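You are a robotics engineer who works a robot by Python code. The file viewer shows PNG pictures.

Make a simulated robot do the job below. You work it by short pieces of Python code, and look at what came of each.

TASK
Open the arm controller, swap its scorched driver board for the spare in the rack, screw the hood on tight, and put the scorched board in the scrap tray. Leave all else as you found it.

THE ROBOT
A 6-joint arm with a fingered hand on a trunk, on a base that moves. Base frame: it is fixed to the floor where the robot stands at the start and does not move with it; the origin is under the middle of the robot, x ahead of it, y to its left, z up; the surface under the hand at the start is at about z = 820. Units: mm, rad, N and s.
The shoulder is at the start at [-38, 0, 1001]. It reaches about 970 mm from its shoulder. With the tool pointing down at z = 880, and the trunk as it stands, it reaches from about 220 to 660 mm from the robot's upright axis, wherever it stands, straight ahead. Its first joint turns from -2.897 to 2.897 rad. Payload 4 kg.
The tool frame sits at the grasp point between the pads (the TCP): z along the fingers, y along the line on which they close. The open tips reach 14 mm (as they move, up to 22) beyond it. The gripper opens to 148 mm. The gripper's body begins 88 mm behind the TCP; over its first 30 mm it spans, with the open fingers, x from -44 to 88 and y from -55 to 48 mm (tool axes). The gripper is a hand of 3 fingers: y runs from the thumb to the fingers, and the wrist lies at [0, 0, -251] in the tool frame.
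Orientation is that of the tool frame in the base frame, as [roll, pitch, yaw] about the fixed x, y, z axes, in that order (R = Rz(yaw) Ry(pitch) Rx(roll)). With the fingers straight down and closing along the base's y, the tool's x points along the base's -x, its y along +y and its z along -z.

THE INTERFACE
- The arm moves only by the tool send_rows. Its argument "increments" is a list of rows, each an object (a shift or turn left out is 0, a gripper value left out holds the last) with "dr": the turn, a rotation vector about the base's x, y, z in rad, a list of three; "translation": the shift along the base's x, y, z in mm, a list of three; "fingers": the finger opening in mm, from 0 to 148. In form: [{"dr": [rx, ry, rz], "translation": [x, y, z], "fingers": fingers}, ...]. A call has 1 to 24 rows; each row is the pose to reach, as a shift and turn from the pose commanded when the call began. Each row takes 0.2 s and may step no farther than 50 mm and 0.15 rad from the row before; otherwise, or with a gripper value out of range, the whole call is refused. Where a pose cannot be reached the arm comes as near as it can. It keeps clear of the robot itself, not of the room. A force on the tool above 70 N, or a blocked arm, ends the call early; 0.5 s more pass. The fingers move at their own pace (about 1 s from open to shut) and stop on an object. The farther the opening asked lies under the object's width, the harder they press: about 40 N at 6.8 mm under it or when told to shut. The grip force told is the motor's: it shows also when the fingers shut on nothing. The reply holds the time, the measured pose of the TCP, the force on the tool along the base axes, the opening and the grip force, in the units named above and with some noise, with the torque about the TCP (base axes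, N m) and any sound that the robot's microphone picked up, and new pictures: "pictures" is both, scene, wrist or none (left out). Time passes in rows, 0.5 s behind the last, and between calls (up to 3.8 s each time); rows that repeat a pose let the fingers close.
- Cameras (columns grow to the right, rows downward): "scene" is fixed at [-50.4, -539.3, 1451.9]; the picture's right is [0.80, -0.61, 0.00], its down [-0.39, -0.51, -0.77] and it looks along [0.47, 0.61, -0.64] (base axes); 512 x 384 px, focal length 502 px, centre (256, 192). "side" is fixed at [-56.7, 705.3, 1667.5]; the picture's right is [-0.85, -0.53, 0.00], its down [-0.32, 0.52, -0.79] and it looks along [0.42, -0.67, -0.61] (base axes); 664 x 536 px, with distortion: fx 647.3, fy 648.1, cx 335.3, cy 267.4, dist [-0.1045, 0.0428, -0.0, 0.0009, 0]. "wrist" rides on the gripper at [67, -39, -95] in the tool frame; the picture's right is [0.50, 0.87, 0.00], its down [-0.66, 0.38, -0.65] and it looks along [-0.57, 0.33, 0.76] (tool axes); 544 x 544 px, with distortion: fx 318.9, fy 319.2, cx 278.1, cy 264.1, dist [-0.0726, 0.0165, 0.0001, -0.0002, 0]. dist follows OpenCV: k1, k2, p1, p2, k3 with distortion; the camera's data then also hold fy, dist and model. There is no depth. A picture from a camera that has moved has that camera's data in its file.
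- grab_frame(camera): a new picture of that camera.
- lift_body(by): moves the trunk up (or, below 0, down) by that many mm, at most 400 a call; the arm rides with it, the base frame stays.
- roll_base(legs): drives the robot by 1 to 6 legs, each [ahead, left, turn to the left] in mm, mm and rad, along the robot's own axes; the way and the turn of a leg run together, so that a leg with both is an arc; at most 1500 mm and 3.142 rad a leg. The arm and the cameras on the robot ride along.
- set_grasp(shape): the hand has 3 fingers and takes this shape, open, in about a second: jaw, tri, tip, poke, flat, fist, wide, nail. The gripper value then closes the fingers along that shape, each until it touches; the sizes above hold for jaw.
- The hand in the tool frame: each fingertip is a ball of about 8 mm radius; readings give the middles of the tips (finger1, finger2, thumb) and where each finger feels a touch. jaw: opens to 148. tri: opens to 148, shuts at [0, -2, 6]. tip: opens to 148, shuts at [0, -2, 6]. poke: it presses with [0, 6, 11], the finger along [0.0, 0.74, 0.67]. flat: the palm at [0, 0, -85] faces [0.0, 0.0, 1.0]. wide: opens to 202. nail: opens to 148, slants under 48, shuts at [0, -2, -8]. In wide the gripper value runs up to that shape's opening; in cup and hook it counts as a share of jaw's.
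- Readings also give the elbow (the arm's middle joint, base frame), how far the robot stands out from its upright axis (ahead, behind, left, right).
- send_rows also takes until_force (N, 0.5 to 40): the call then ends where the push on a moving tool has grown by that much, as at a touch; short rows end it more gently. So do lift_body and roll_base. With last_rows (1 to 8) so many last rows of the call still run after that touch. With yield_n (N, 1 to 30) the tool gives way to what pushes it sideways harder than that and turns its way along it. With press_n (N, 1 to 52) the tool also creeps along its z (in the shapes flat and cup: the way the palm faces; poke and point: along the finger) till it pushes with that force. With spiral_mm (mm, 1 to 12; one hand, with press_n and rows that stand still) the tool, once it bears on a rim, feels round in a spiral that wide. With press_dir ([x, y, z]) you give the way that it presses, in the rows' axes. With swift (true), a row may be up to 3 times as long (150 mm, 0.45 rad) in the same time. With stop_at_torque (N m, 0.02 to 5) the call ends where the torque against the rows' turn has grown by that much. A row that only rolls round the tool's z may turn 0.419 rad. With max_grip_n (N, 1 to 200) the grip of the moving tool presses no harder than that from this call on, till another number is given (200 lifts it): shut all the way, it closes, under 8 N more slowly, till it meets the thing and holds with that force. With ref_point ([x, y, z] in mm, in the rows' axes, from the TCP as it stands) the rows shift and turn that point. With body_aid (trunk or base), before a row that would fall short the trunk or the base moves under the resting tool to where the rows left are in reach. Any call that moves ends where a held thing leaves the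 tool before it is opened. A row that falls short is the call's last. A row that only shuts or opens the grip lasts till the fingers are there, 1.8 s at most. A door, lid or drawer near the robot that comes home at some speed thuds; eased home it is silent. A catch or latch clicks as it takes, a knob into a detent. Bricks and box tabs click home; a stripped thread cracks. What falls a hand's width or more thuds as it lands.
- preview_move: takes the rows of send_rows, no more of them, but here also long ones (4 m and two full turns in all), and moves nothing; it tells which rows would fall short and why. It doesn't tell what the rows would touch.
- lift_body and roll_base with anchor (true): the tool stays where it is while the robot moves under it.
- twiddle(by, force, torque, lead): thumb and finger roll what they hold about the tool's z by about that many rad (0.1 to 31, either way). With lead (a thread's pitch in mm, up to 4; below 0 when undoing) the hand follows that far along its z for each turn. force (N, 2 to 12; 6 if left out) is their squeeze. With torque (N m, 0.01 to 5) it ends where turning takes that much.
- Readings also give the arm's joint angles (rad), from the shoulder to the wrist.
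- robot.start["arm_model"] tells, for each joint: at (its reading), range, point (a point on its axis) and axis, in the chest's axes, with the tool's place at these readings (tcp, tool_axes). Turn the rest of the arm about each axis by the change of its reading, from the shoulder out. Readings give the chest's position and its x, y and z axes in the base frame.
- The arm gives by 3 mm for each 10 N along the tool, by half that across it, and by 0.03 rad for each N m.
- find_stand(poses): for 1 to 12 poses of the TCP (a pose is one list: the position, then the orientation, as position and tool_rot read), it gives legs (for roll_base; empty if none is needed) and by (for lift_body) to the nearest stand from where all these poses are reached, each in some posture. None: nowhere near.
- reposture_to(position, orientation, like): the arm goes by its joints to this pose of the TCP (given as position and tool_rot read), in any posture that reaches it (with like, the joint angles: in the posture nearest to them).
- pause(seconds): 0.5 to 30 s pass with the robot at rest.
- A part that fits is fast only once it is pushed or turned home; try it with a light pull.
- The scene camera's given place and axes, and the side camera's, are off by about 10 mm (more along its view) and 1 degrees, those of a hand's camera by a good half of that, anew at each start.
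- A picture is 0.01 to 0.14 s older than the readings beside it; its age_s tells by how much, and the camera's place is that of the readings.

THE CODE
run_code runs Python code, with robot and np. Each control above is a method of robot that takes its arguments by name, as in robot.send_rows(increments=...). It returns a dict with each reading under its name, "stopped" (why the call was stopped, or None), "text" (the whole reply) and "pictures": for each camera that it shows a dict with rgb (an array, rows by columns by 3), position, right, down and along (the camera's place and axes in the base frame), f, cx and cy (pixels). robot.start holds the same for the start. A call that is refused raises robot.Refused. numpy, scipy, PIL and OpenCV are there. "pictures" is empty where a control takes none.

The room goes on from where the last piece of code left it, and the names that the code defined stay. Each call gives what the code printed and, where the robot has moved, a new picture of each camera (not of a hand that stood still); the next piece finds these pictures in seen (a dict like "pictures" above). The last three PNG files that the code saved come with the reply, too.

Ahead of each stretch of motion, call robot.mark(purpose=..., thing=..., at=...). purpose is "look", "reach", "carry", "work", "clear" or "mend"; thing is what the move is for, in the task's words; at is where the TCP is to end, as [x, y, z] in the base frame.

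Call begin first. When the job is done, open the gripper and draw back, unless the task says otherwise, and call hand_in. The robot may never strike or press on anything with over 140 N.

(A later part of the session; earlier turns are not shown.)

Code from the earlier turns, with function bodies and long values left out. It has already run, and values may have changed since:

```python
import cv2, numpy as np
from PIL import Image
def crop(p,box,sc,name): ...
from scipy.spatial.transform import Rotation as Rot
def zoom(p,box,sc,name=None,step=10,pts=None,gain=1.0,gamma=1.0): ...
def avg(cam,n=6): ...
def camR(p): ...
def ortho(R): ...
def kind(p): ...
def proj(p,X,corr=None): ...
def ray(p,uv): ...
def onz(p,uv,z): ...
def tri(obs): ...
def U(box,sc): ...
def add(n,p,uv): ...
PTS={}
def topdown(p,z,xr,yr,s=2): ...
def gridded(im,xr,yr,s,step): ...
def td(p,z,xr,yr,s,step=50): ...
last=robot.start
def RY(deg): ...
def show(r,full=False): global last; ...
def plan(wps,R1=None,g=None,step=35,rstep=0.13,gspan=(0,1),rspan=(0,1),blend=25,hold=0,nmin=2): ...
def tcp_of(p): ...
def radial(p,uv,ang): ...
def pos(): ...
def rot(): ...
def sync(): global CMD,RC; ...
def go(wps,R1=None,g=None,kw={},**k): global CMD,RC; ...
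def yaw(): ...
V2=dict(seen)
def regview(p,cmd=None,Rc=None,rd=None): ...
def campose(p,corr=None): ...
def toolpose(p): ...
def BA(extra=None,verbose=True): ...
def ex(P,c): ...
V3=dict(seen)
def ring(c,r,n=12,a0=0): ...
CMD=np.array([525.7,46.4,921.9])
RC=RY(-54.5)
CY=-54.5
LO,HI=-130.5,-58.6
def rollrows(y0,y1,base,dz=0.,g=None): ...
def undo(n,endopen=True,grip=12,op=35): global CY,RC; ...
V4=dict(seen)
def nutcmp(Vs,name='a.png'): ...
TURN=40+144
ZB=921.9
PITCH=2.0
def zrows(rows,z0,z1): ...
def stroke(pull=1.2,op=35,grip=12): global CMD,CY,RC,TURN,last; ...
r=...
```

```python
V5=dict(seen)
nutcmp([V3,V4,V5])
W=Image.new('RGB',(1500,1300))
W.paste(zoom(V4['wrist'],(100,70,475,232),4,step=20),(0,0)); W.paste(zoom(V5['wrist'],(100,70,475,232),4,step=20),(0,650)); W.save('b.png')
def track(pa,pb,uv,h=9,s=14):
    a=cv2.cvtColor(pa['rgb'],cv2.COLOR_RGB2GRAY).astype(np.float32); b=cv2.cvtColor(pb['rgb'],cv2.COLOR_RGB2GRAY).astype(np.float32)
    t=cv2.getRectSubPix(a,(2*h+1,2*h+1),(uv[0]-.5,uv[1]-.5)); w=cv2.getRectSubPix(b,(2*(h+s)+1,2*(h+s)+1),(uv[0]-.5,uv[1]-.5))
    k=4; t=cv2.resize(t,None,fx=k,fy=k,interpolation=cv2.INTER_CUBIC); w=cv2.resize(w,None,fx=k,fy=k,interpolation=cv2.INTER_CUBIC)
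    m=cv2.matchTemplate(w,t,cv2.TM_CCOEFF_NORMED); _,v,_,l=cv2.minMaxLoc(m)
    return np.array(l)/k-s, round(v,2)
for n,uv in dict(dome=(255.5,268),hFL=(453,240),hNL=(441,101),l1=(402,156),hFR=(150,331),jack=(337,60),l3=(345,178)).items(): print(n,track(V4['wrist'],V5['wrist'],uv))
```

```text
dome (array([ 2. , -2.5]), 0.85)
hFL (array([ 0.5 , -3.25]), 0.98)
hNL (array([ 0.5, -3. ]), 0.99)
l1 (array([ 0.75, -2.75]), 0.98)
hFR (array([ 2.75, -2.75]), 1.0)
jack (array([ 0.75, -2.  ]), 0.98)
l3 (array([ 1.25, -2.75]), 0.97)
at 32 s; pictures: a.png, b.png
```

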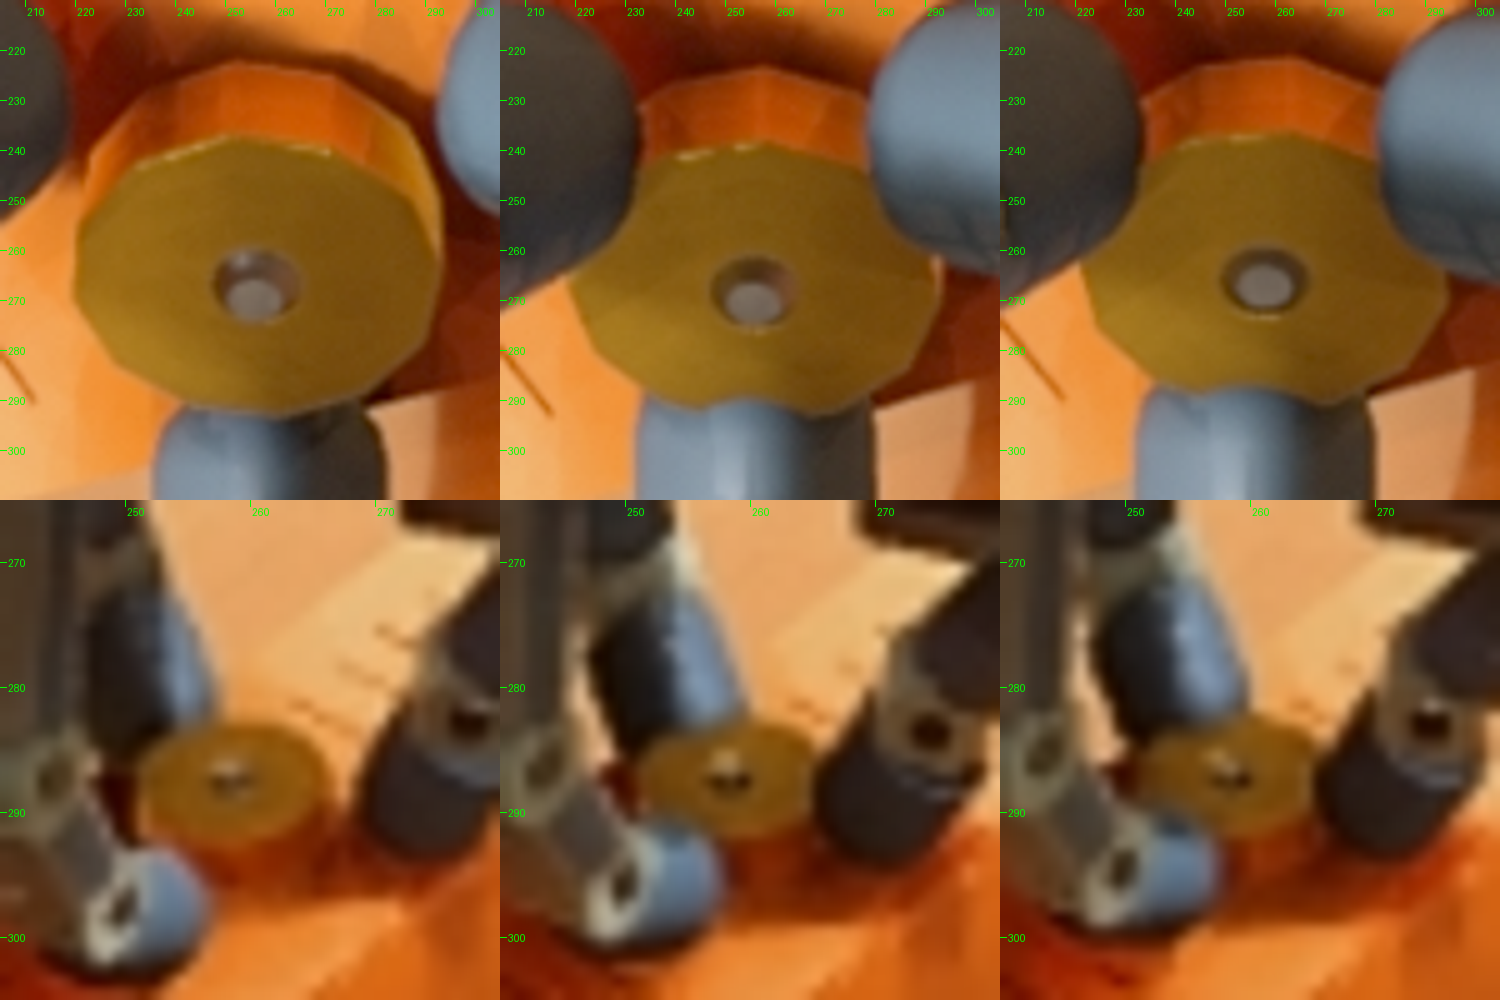

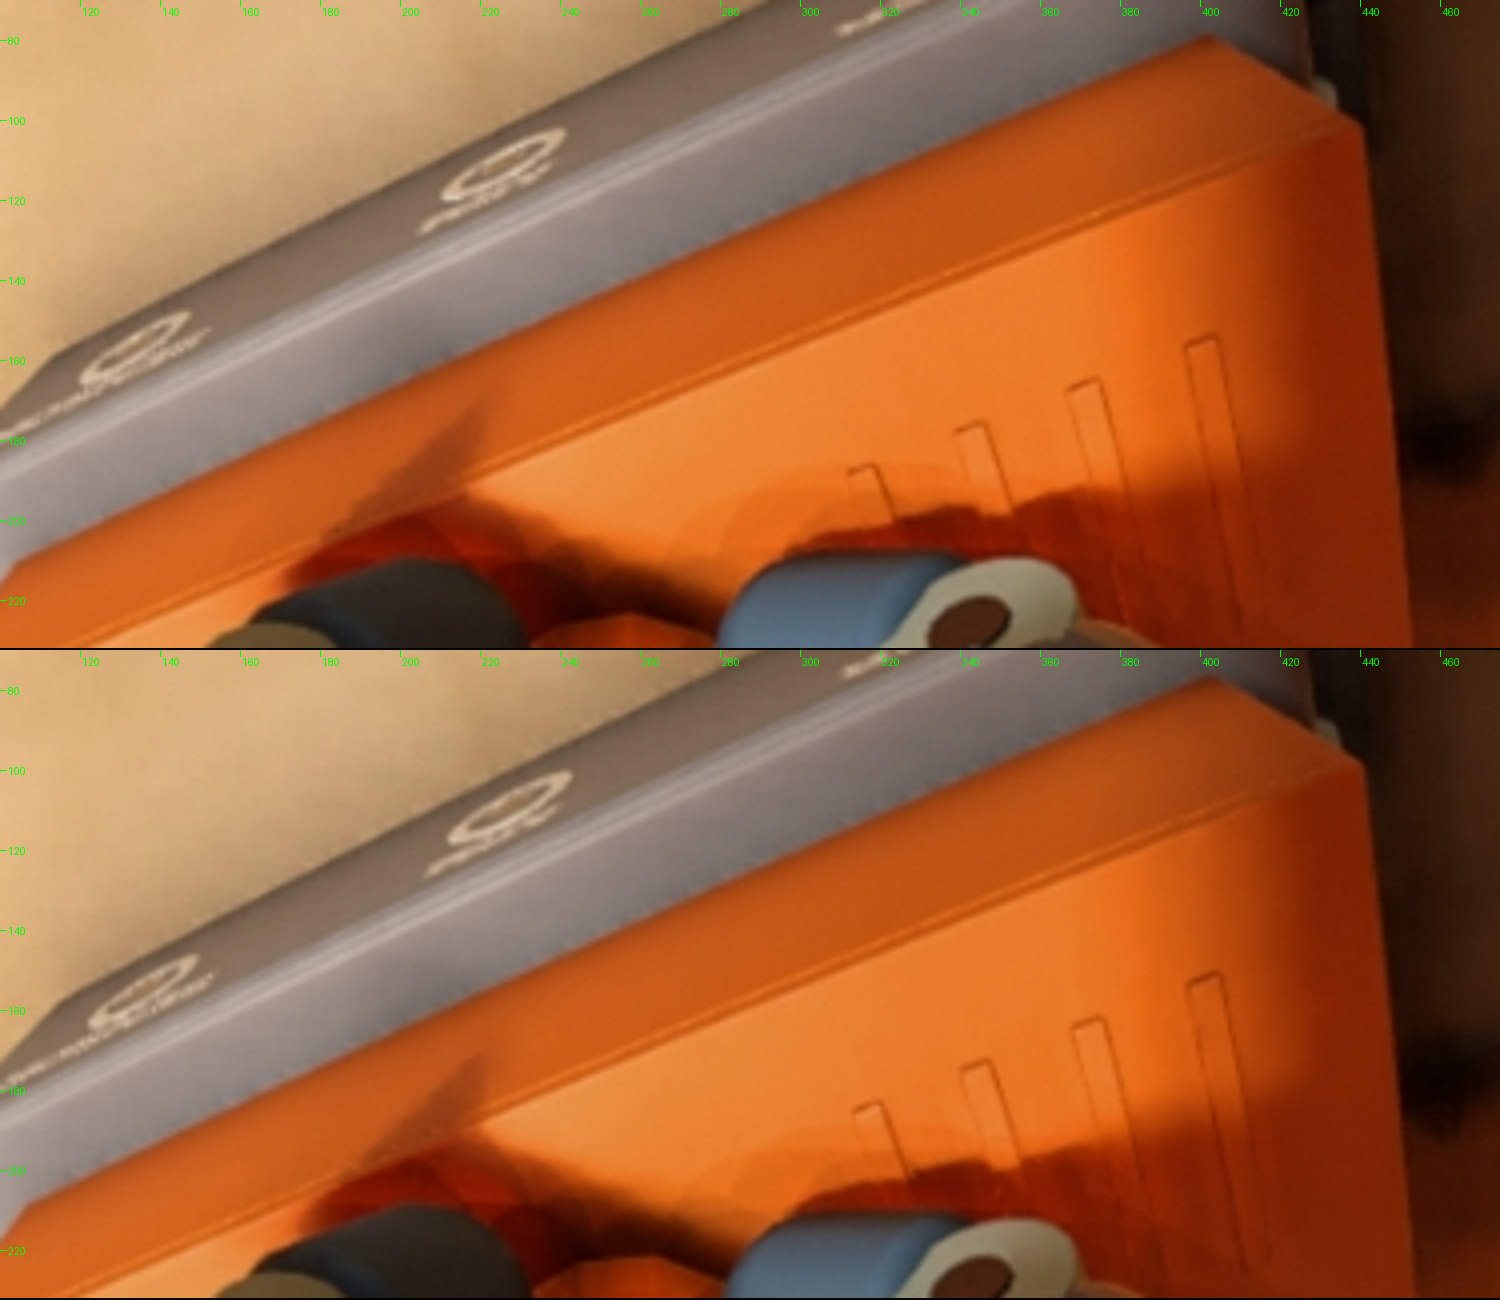

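```python
PITCH=1.0; ZB=920.8
for i in range(10):
    r=stroke()
    if r['stopped'] or r['mean force'][2]>-1.3: break
print(r['text'])
```

```text
472 cmd z 923.3 [527.4, 46.6, 922.3] F [-0.04, -0.04, -2.68] [-0.9, -0.1, -1.7] T -0.05 gap 24.6 touch [[12.0, 5.8, 5.1], [-12.2, 6.2, 6.2], [-0.7, -12.9, 5.0]] None None []
544 cmd z 923.3 [525.7, 45.5, 923.1] F [-2.16, -2.36, -2.69] [-2.0, -2.8, -2.9] T -0.03 gap 23.2 touch [[10.4, 6.7, 4.7], [-10.9, 7.1, 5.3], [1.7, -13.4, 6.7]] None None []
616 cmd z 923.3 [526.7, 45.3, 924.2] F [-0.39, -0.54, -0.88] [-0.2, -0.9, -0.2] T -0.03 gap 22.1 touch [[13.1, 5.9, 5.0], [-13.1, 5.5, 5.9], [0.0, -12.9, 6.1]] None None []
t: 44.2
position: [526.7, 45.3, 924.2]
tool_rot: [3.14, -0.003, 2.118]
force: [-0.2, -0.9, -0.2]
mean force: [-0.39, -0.54, -0.88]
wrist_torque: [-0.06, 0.0, -0.03]
finger_gap: 22.1
finger_force: 8.3
shape: tip
fingertips: [[17.6, 10.7, 4.6], [-17.3, 10.0, 6.5], [0.2, -18.2, 6.3]]
touch: [[13.1, 5.9, 5.0], [-13.1, 5.5, 5.9], [0.0, -12.9, 6.1]]
joint angles: [-0.087, 0.391, 0.0, 1.438, -0.017, 1.119, -0.454]
elbow: [200.9, 20.2, 1289.4]
joints allow a turn about the tool's z of: [3.316, -2.443]
trunk travel left (down, up): [-150.0, 167.0]
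robot x, y, heading: [-0.7, 1.4, 0.005]
stands out: [585.0, 316.0, 357.0, 260.0]
chest position: [-67.3, -0.2, 1006.4]
chest axes: [[0.9806, 0.0, -0.1962], [0.0, 1.0, 0.0001], [0.1962, -0.0001, 0.9806]]
at 44 s; pictures: scene, wrist, side
```

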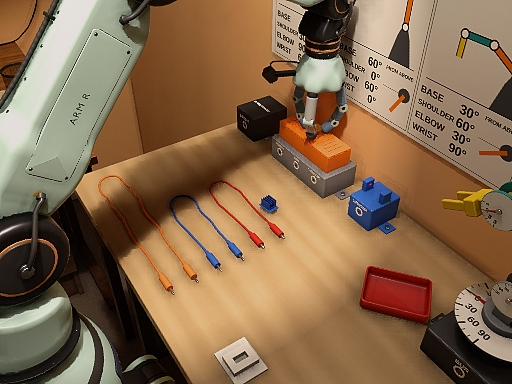

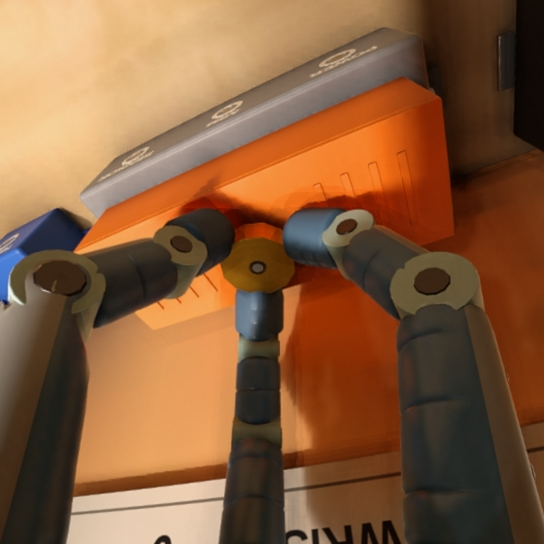

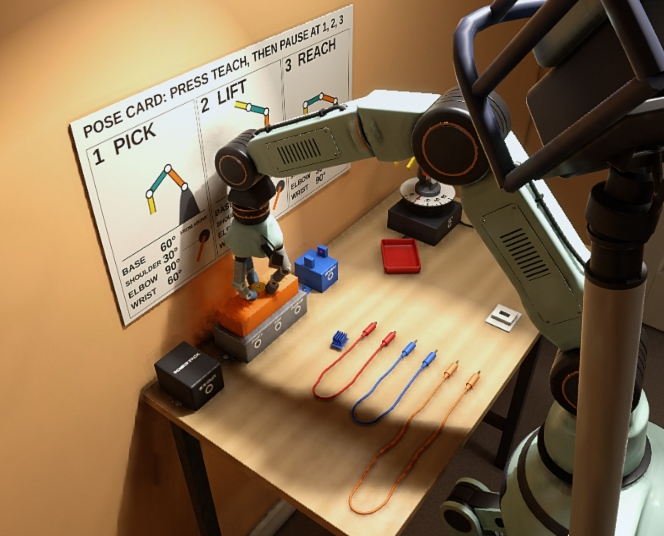

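```python
V6=dict(seen)
robot.mark(purpose='carry',thing="the hood's thumb nut",at=[525.7,46.4,943])
dz=[0.7,1.4,2.2,3.2,5,8,12,16,20]
r=show(robot.send_rows(increments=[{'translation':[0,0,z]} for z in dz],until_force=3.5))
print(r['text'])
if not r['stopped']: CMD[2]+=20
```

```text
t 45.6 pos [527.0, 45.2, 924.1] rv [  0.3   0.2 -58.6] F [0.2, -0.2, -0.6] T [-0.04, 0.01, -0.06] gap 22.5 gf 11.8 stop stopped in row 5: the force on the tool changed by as much as was asked; the commanded pose now lies on the row's line, as far along as the tool got
    {'fingertips': [[17.6, 10.7, 4.6], [-15.7, 9.1, 5.8], [0.2, -18.2, 6.3]], 'touch': [[13.3, 5.9, 5.5], [-11.8, 6.4, 5.9], [-0.8, -13.6, 6.0]], "joints allow a turn about the tool's z of": [3.316, -2.443], 'stopped in row 5': "the force on the tool changed by as much as was asked; the commanded pose now lies on the row's line, as far along as the tool got"}
t: 45.6
position: [527.0, 45.2, 924.1]
tool_rot: [3.139, -0.005, 2.119]
force: [0.2, -0.2, -0.6]
wrist_torque: [-0.04, 0.01, -0.06]
finger_gap: 22.5
finger_force: 11.8
shape: tip
fingertips: [[17.6, 10.7, 4.6], [-15.7, 9.1, 5.8], [0.2, -18.2, 6.3]]
touch: [[13.3, 5.9, 5.5], [-11.8, 6.4, 5.9], [-0.8, -13.6, 6.0]]
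joint angles: [-0.087, 0.391, 0.0, 1.436, -0.016, 1.119, -0.454]
elbow: [202.4, 15.2, 1293.8]
joints allow a turn about the tool's z of: [3.316, -2.443]
trunk travel left (down, up): [-150.0, 167.0]
robot x, y, heading: [-0.7, 1.4, 0.005]
stands out: [585.0, 316.0, 357.0, 260.0]
chest position: [-67.3, -0.1, 1006.5]
chest axes: [[0.9806, 0.0, -0.1962], [0.0, 1.0, 0.0], [0.1962, 0.0, 0.9806]]
stopped in row 5: the force on the tool changed by as much as was asked; the commanded pose now lies on the row's line, as far along as the tool got
at 46 s; pictures: scene, wrist, side
```

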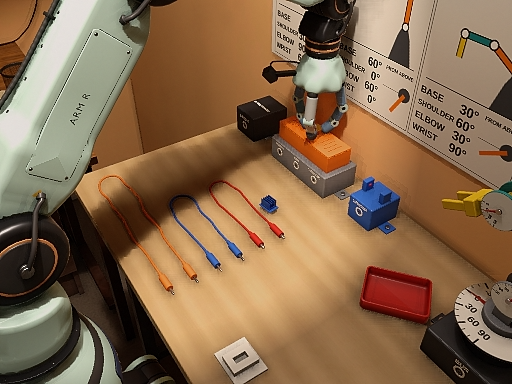

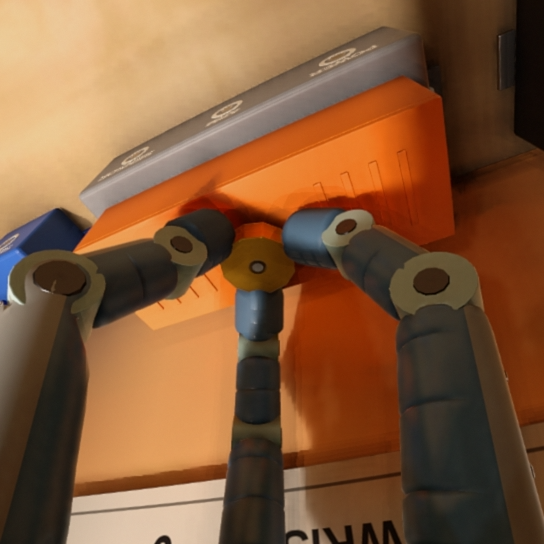

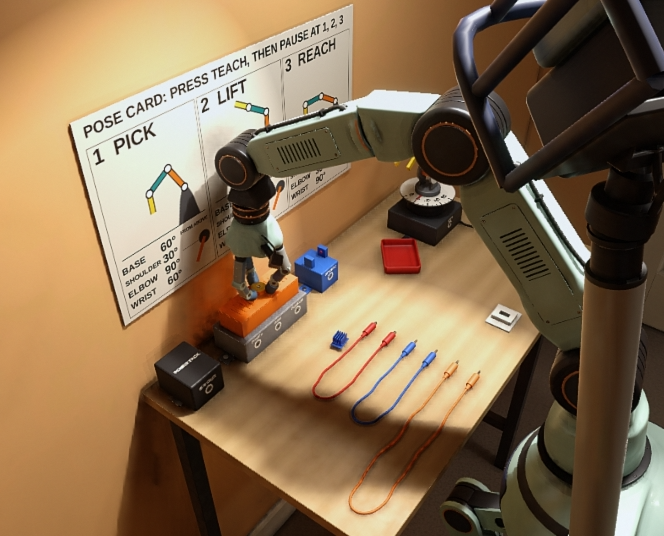

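```python
V7=dict(seen)
for n,uv in dict(dome=(257.5,267),hFL=(453,237),hNL=(441,99),l1=(402,153),hFR=(152,328)).items(): print(n,track(V6['wrist'],V7['wrist'],uv),track(V5['wrist'],V6['wrist'],uv))
nutcmp([V5,V6,V7])
```

```text
dome (array([ 0. , -0.5]), 0.99) (array([-0.25,  1.  ]), 0.91)
hFL (array([ 0.75, -0.75]), 0.99) (array([0.25, 0.25]), 0.99)
hNL (array([ 0.  , -1.25]), 0.99) (array([ 0. , -0.5]), 0.99)
l1 (array([ 0.25, -1.  ]), 0.98) (array([0.25, 0.  ]), 0.99)
hFR (array([0., 0.]), 1.0) (array([-0.75,  1.  ]), 1.0)
at 46 s; pictures: a.png
```

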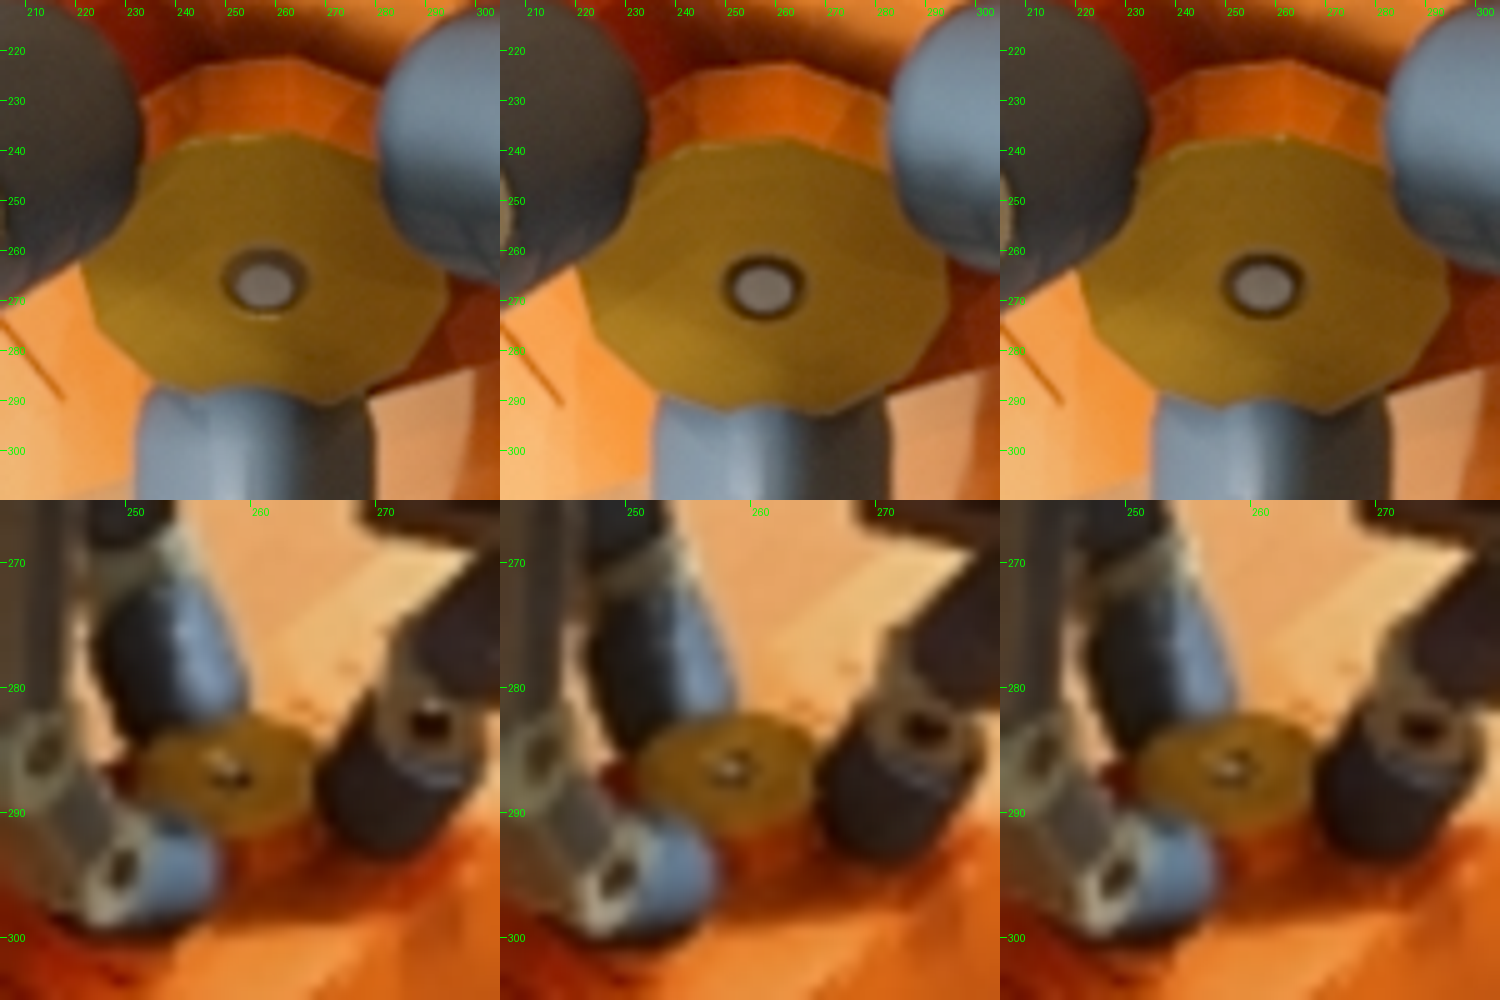

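```python
CMD[2]=923.8
robot.mark(purpose='work',thing="the hood's thumb nut (undo)",at=[525.7,46.4,925])
for i in range(7):
    r=stroke(pull=1.8,op=33)
    if r['stopped'] or r['mean force'][2]>-1.2: break
```

```text
688 cmd z 923.9 [525.9, 47.9, 923.0] F [-0.9, -1.0, -3.5] [-1.9, -0.2, -2.9] T -0.03 gap 23.6 touch [[11.2, 6.3, 5.1], [-12.0, 7.2, 4.4], [-1.7, -12.6, 6.1]] None None []
760 cmd z 924.1 [526.7, 45.3, 921.5] F [-0.94, -1.63, -2.74] [-1.6, -1.5, -2.6] T -0.05 gap 24.3 touch [[12.3, 6.1, 5.3], [-12.8, 5.4, 4.9], [-0.3, -13.1, 4.8]] None None []
832 cmd z 924.3 [526.1, 46.9, 923.4] F [-1.25, -0.2, -3.5] [-1.3, -0.3, -4.7] T -0.04 gap 24.9 touch [[11.4, 7.3, 5.5], [-11.8, 5.9, 5.8], [-0.8, -14.4, 5.4]] None None []
904 cmd z 924.5 [527.1, 45.2, 923.8] F [0.77, -2.01, -2.92] [0.8, -2.0, -3.9] T -0.02 gap 25.6 touch [[11.9, 5.4, 4.8], [-11.6, 8.5, 5.0], [0.8, -13.0, 5.5]] None None []
976 cmd z 924.7 [527.0, 47.4, 923.8] F [-2.19, 0.62, -3.49] [-1.0, -0.8, -3.4] T -0.02 gap 24.4 touch [[10.9, 7.3, 5.6], [-13.5, 6.1, 4.7], [-1.1, -13.1, 5.5]] None None []
1048 cmd z 924.9 [526.3, 45.8, 923.8] F [-1.54, -2.04, -2.88] [-1.5, -2.5, -3.9] T -0.02 gap 23.6 touch [[11.0, 7.6, 5.3], [-11.0, 6.5, 4.8], [1.2, -12.0, 6.0]] None None []
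1120 cmd z 925.1 [527.1, 47.3, 923.5] F [-1.23, 0.43, -3.16] [-0.4, 0.5, -4.2] T -0.02 gap 26.6 touch [[10.8, 6.5, 4.6], [-13.2, 4.6, 4.4], [-1.2, -13.4, 5.4]] None None []
at 72 s; pictures: scene, wrist, side
```

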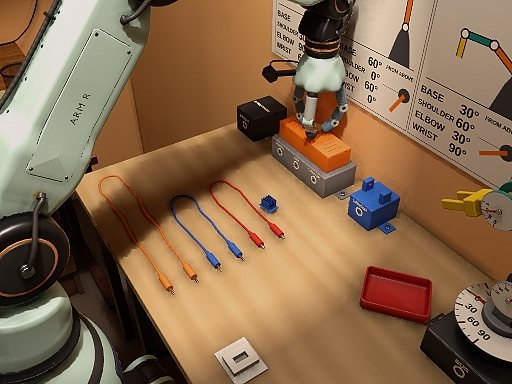

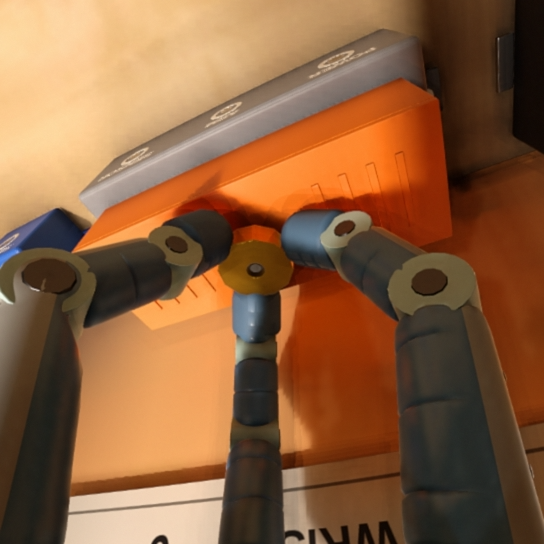

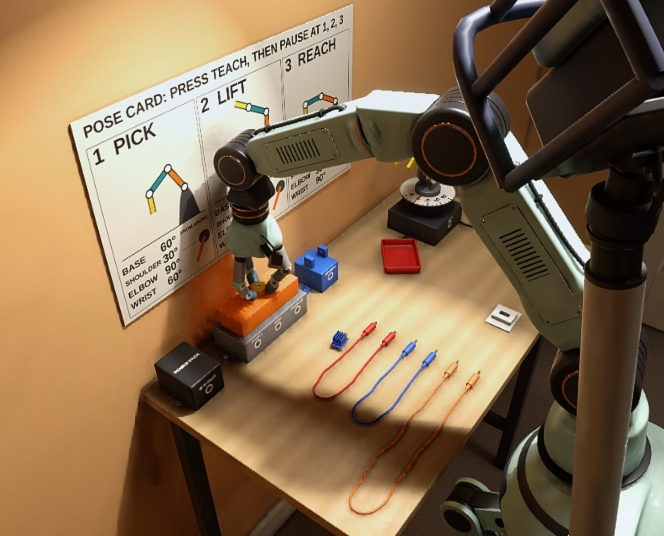

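```python
V8=dict(seen)
for n,uv in dict(dome=(257.5,267),hFL=(453,237),hNL=(441,99),l1=(402,153),hFR=(152,328)).items(): print(n,track(V7['wrist'],V8['wrist'],uv))
nutcmp([V4,V7,V8])
W=Image.new('RGB',(1500,750))
W.paste(zoom(V8['wrist'],(0,330,544,544),1500/544,step=20,gamma=.8),(0,0)); W.save('b.png')
zoom(V8['scene'],(255,0,375,170),7,'c.png',gamma=0.7)
print(last['stands out'])
```

```text
dome (array([-2.25,  1.75]), 0.63)
hFL (array([-2.25,  1.5 ]), 0.99)
hNL (array([-2.75,  2.25]), 0.96)
l1 (array([-2.5,  2. ]), 0.97)
hFR (array([-1.5,  0. ]), 1.0)
[586.0, 316.0, 357.0, 260.0]
at 72 s; pictures: a.png, b.png, c.png
```

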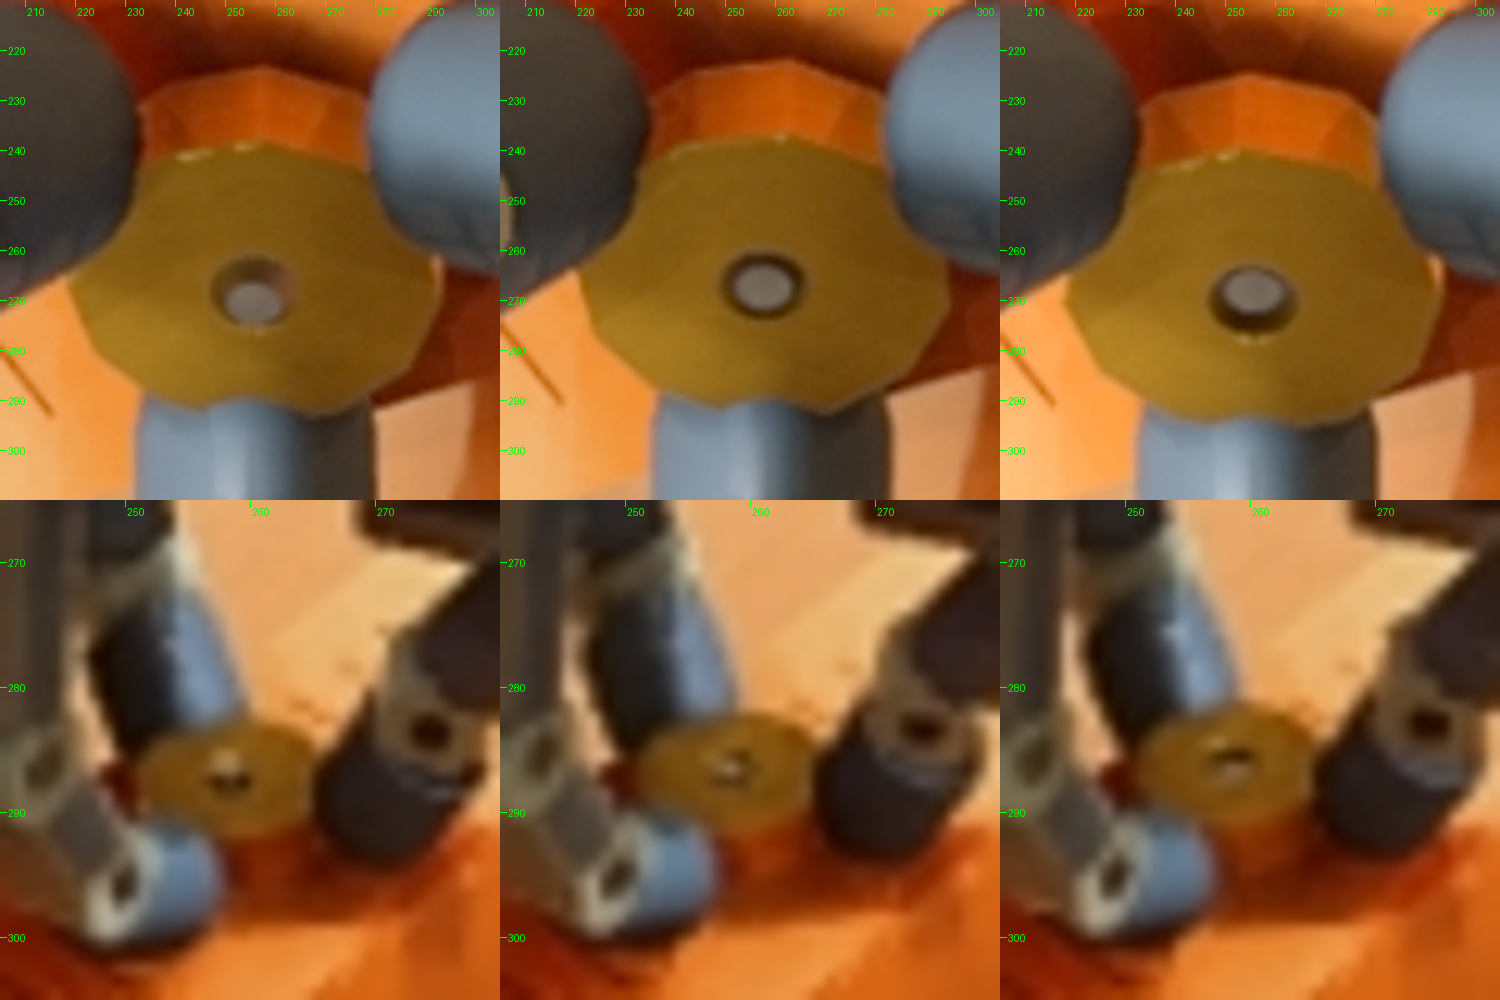

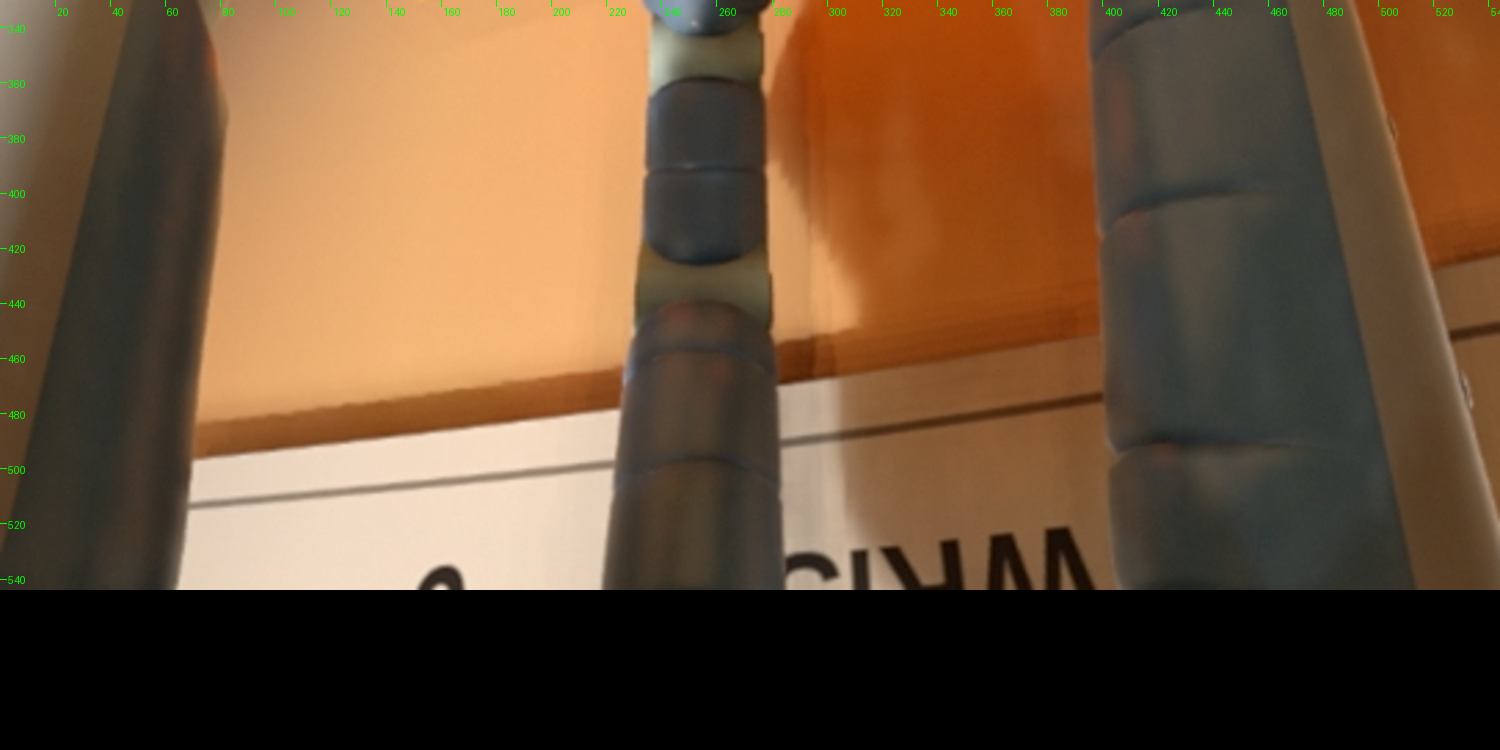

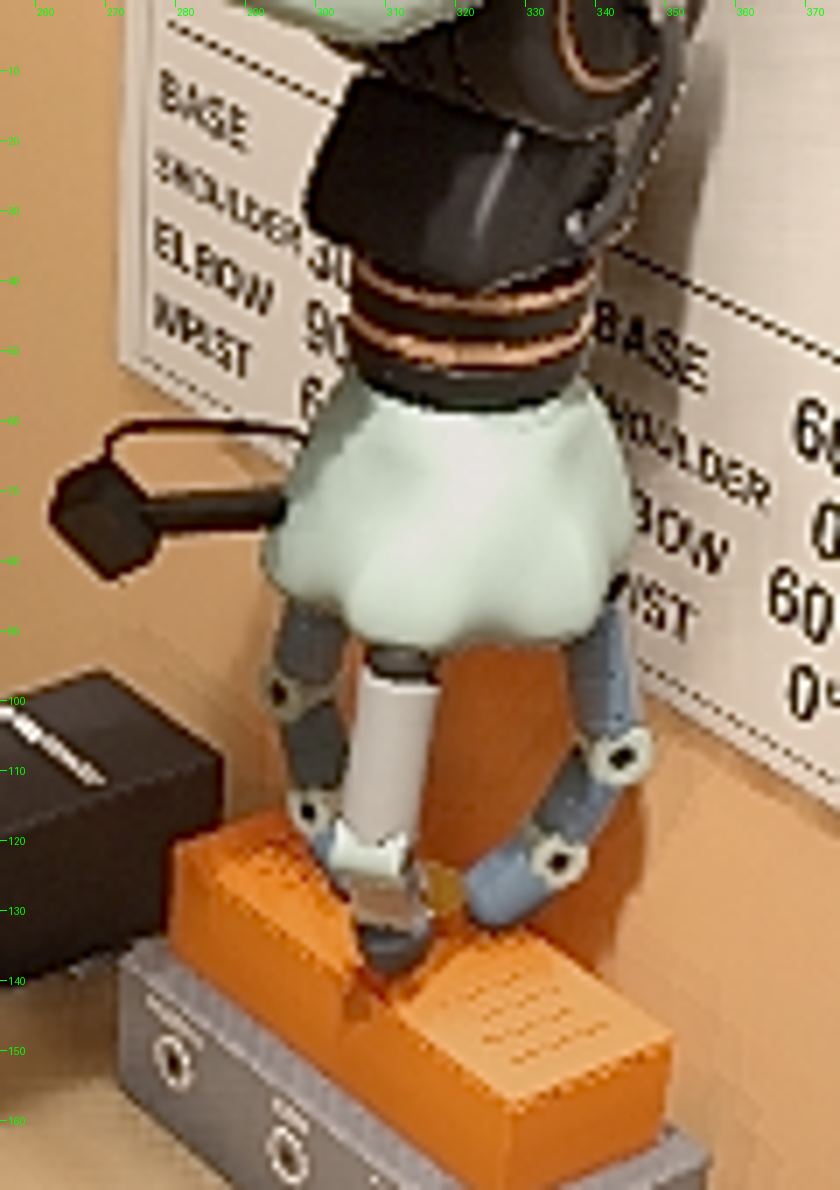

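```python
TILT=Rot.from_rotvec(np.radians(-3.5)*np.array([0.078,0.997,0]))
LO2,HI2=-142.4,73.4
def mkrow(P,R,g=None):
    r={'translation':(np.array(P)-CMD).round(3).tolist(),'dr':(R*RC.inv()).as_rotvec().round(6).tolist()}
    if g is not None: r['fingers']=g
    return r
def sweep(y0,y1,P0,P1,g,tilt):
    n=int(np.ceil(abs(y1-y0)/24.0-1e-6))
    return [mkrow(P0+(P1-P0)*i/n,tilt*RY(y0+(y1-y0)*i/n),g) for i in range(1,n+1)]
AX=np.array([525.6,46.4])
def lstroke(pull=1.8,op=32,grip=12):
    global CY,RC,TURN,CMD,last
    zn=max(923.2,920.2+0.87*TURN/360); Pn=np.r_[AX,zn]; Pt=Pn+[0,0,0.55+pull]
    rows=[{'fingers':op}]
    if (RC*(TILT*RY(CY)).inv()).magnitude()>0.01: rows.append(mkrow(CMD,TILT*RY(CY),op))
    rows+=sweep(CY,LO2,CMD,Pn,op,TILT)
    rows.append(dict(rows[-1],fingers=18))
    rows+=sweep(LO2,HI2,Pn,Pt,18,TILT)
    rows+=[dict(rows[-1]),dict(rows[-1])]
    r=robot.send_rows(increments=rows,max_grip_n=grip); last=r
    if not r['stopped']: CY=HI2; RC=TILT*RY(CY); TURN+=216; CMD=Pt
    print(TURN,'cmd z',CMD[2].round(1),r['position'],'F',r.get('mean force'),r['force'],'T',r['wrist_torque'],'gap',r['finger_gap'],r['finger_force'],'touch',r.get('touch'),r['stopped'],r['stands out'][0],r['joint angles'][-1])
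    return r
r=lstroke(); print(r['text'])
```

```text
1336 cmd z 925.6 [527.1, 44.5, 924.4] F [0.28, -3.45, -2.05] [0.2, -4.4, -1.9] T [-0.02, 0.07, 0.0] gap 23.3 12.1 touch [[11.1, 7.1, 5.3], [-12.3, 6.9, 5.9], [-1.1, -13.0, 4.8]] None 587.0 -2.747
t: 77.1
position: [527.1, 44.5, 924.4]
tool_rot: [-3.089, 0.008, -1.857]
force: [0.2, -4.4, -1.9]
mean force: [0.28, -3.45, -2.05]
wrist_torque: [-0.02, 0.07, 0.0]
finger_gap: 23.3
finger_force: 12.1
shape: tip
fingertips: [[15.5, 8.8, 5.5], [-15.8, 9.7, 5.5], [0.5, -18.8, 5.7]]
touch: [[11.1, 7.1, 5.3], [-12.3, 6.9, 5.9], [-1.1, -13.0, 4.8]]
joint angles: [-0.094, 0.354, 0.0, 1.499, -0.033, 1.038, -2.747]
elbow: [188.3, 13.4, 1301.4]
joints allow a turn about the tool's z of: [5.76, -0.175]
trunk travel left (down, up): [-150.0, 167.0]
robot x, y, heading: [-0.7, 1.4, 0.005]
stands out: [587.0, 315.0, 357.0, 260.0]
chest position: [-67.1, -0.4, 1006.5]
chest axes: [[0.9805, 0.0, -0.1964], [0.0, 1.0, 0.0003], [0.1964, -0.0003, 0.9805]]
at 77 s; pictures: scene, wrist, side
```

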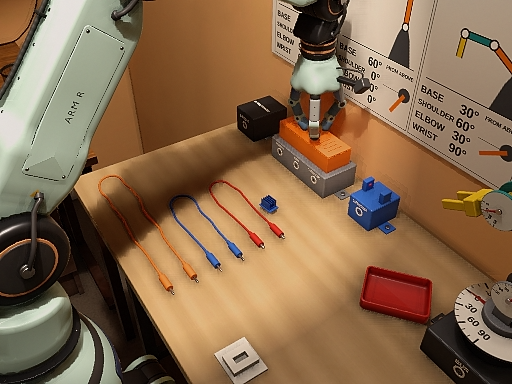

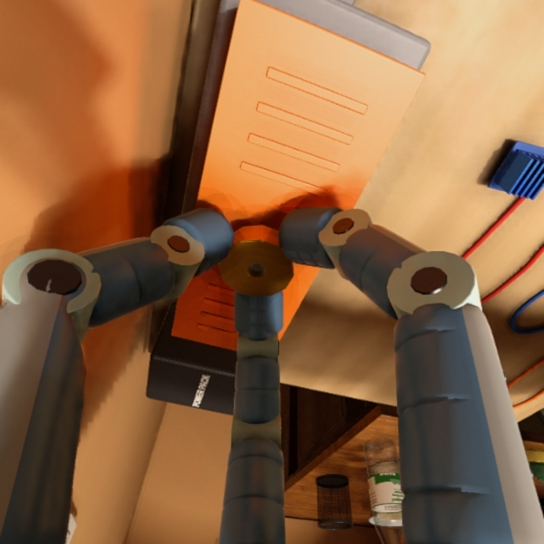

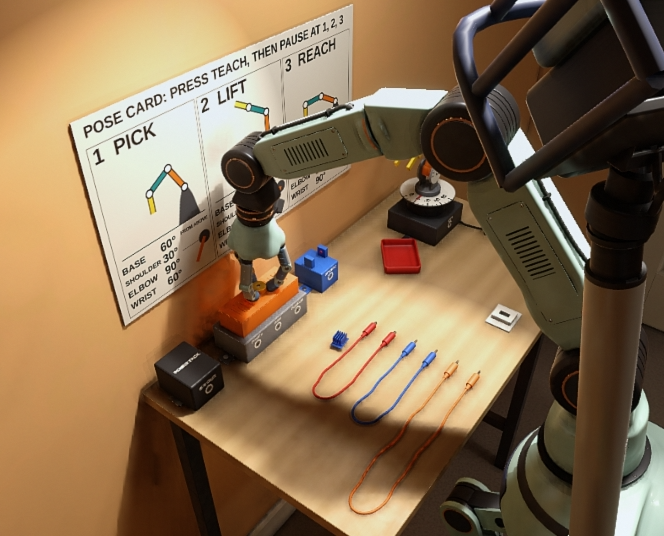

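```python
V9=dict(seen); L9=last; C9=CMD.copy(); RC9=RC
AX=np.array([525.5,45.8])
for i in range(4):
    r=lstroke(pull=2.2)
    if r['stopped'] or r['mean force'][2]>-1.2: break
```

```text
1552 cmd z 926.2 [526.5, 46.0, 925.4] F [1.88, 1.49, 0.16] [1.1, 1.4, -0.6] T [0.01, -0.04, 0.0] gap 24.1 12.5 touch [[11.6, 6.3, 4.5], [-10.0, 6.7, 4.5], [0.7, -13.8, 4.6]] None 588.0 -2.74
at 84 s; pictures: scene, wrist, side
```

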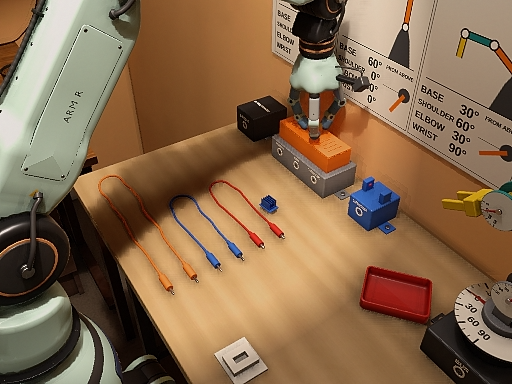

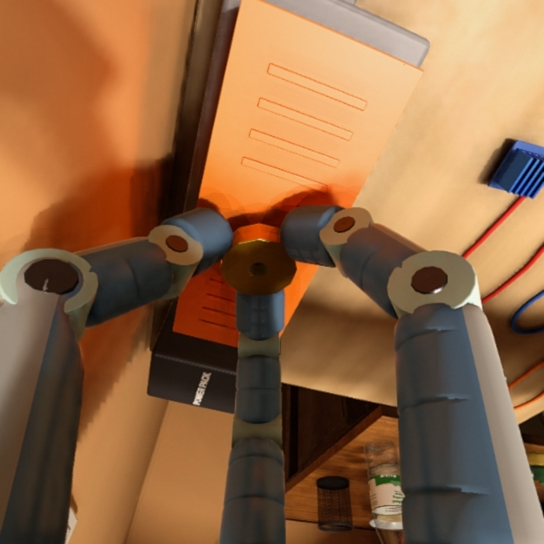

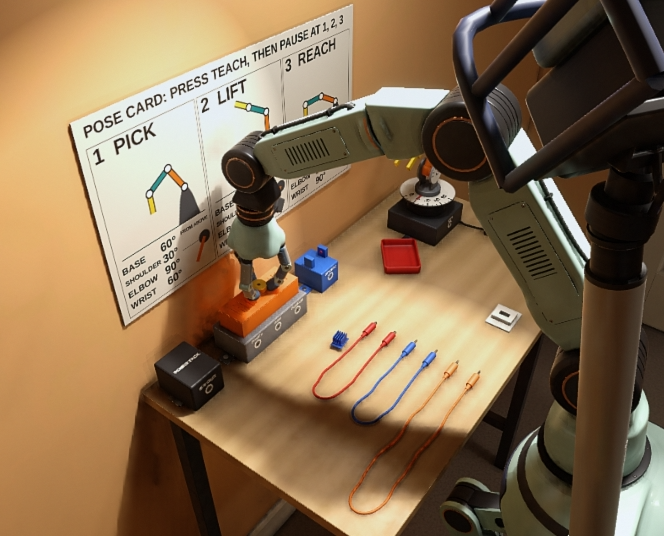

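```python
V10=dict(seen)
robot.mark(purpose='carry',thing="the hood's thumb nut",at=[525.8,46.2,944])
dz=[1,2.5,4.5,7,10,14,18]
r=show(robot.send_rows(increments=[{'translation':[0.3,0.3,z]} for z in dz],until_force=4))
if not r['stopped']: CMD+=[0.3,0.3,18]
```

```text
t 85.3 pos [526.3, 45.9, 943.9] rv [-2.8 -2.6 73.3] F [1.1, 0.4, -0.6] T [0.01, 0.01, 0.01] gap 24.2 gf 11.8 stop None
    {'fingertips': [[16.6, 9.8, 4.8], [-16.1, 9.2, 4.9], [-0.4, -18.8, 5.0]], 'touch': [[11.6, 6.7, 5.1], [-10.9, 7.3, 5.0], [2.0, -14.9, 5.1]], "joints allow a turn about the tool's z of": [5.76, -0.175]}
at 85 s; pictures: scene, wrist, side
```

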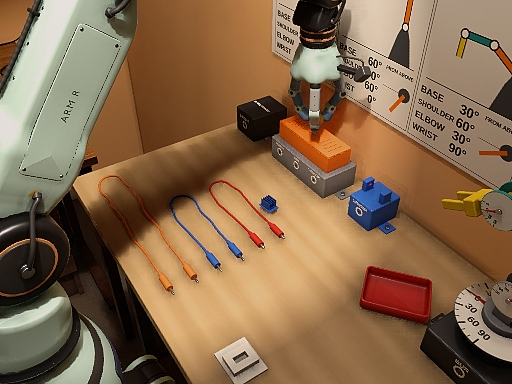

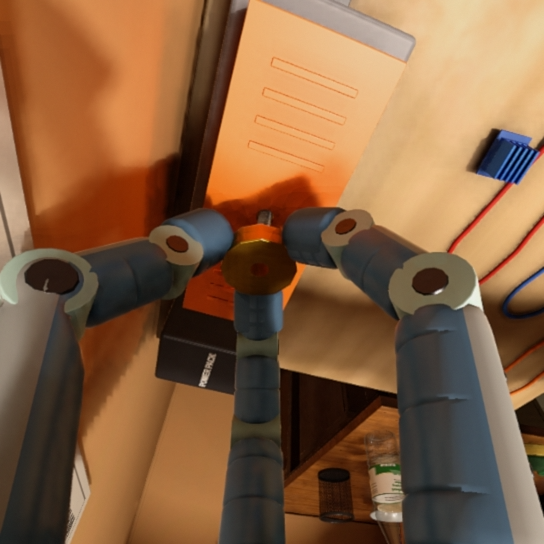

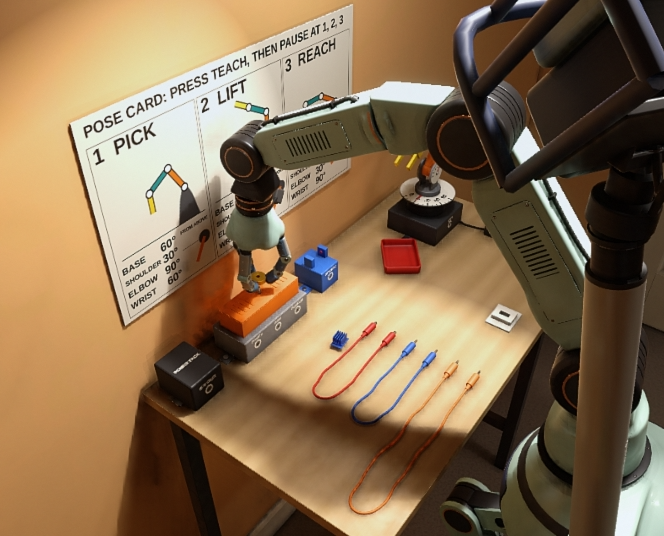

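```python
V11=dict(seen); L11=last; C11=CMD.copy(); RC11=RC
robot.mark(purpose='carry',thing="the hood's thumb nut",at=[425,62,836.5])
go([[500,49,948],[425,62,935],[425,62,842]],RY(25.5),None,rspan=(0.08,0.7),blend=45,step=32)
r=show(robot.send_rows(increments=[{'translation':[0,0,-z]} for z in (2,3.5,4.5,5.5,6.5,7.5,8.5)],until_force=2))
```

```text
rows 13
t 88.3 pos [426.1, 62.3, 842.6] rv [ 0.   0.3 25.6] F [0.0, 0.1, 0.3] T [0.01, -0.01, -0.04] gap 23.9 gf 12.2 stop None
    {'fingertips': [[16.9, 9.4, 4.7], [-14.8, 8.6, 4.8], [-0.4, -18.8, 5.0]], 'touch': [[12.2, 7.0, 6.1], [-10.3, 7.7, 4.7], [1.8, -14.6, 4.8]], "joints allow a turn about the tool's z of": [4.712, -1.047]}
t 90.0 pos [425.1, 61.5, 834.7] rv [ 0.   0.3 25.6] F [-0.7, -0.8, 0.9] T [-0.01, -0.02, 0.01] gap 25.0 gf 12.1 stop None
    {'fingertips': [[16.9, 9.4, 4.7], [-14.8, 8.6, 4.8], [-0.4, -18.8, 5.0]], 'touch': [[12.6, 7.5, 6.3], [-9.9, 7.2, 5.2], [1.1, -13.4, 6.7]], "joints allow a turn about the tool's z of": [4.712, -1.047]}
at 90 s; pictures: scene, wrist, side
```

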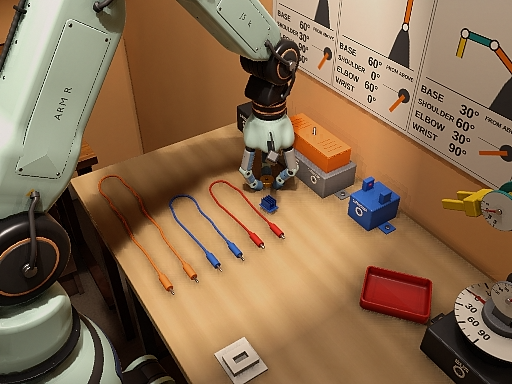

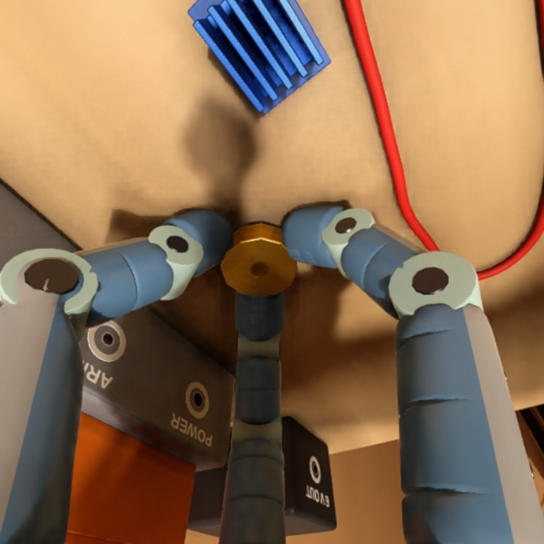

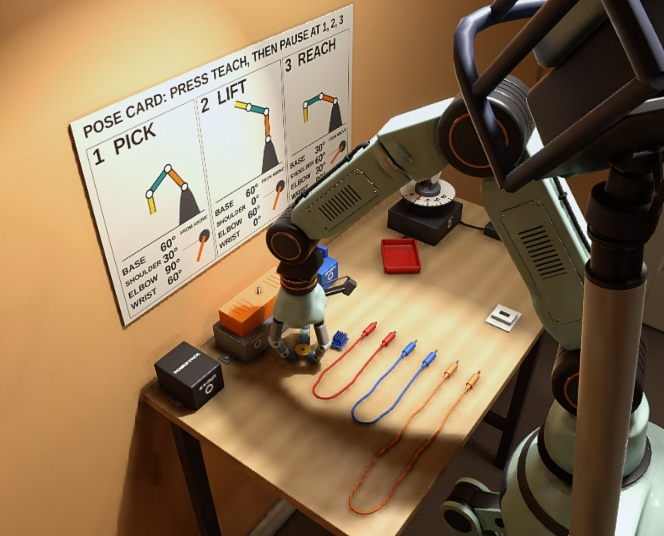

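```python
CMD+=[0,0,-8.5]
V12=dict(seen); L12=last; C12=CMD.copy(); RC12=RC
regview(V9['wrist'],C9+[0,-.4,-.6],RC9,L9['position']); regview(V11['wrist'],C11,RC11,L11['position']); regview(V12['wrist'],C12,RC12,L12['position'])
allp=np.array([PTS[n] for n in PTS])
zoom(V12['wrist'],(170,0,350,130),8,'a.png',gamma=0.7,pts=proj(V12['wrist'],PTS['sptop'][None]))
zoom(V11['wrist'],(140,0,544,400),3.4,'b.png',step=20,gamma=0.9,pts=proj(V11['wrist'],allp))
zoom(V12['wrist'],(60,180,360,544),3.6,'c.png',step=20,gamma=0.7,pts=proj(V12['wrist'],allp))
```

```text
at 90 s; pictures: a.png, b.png, c.png
```

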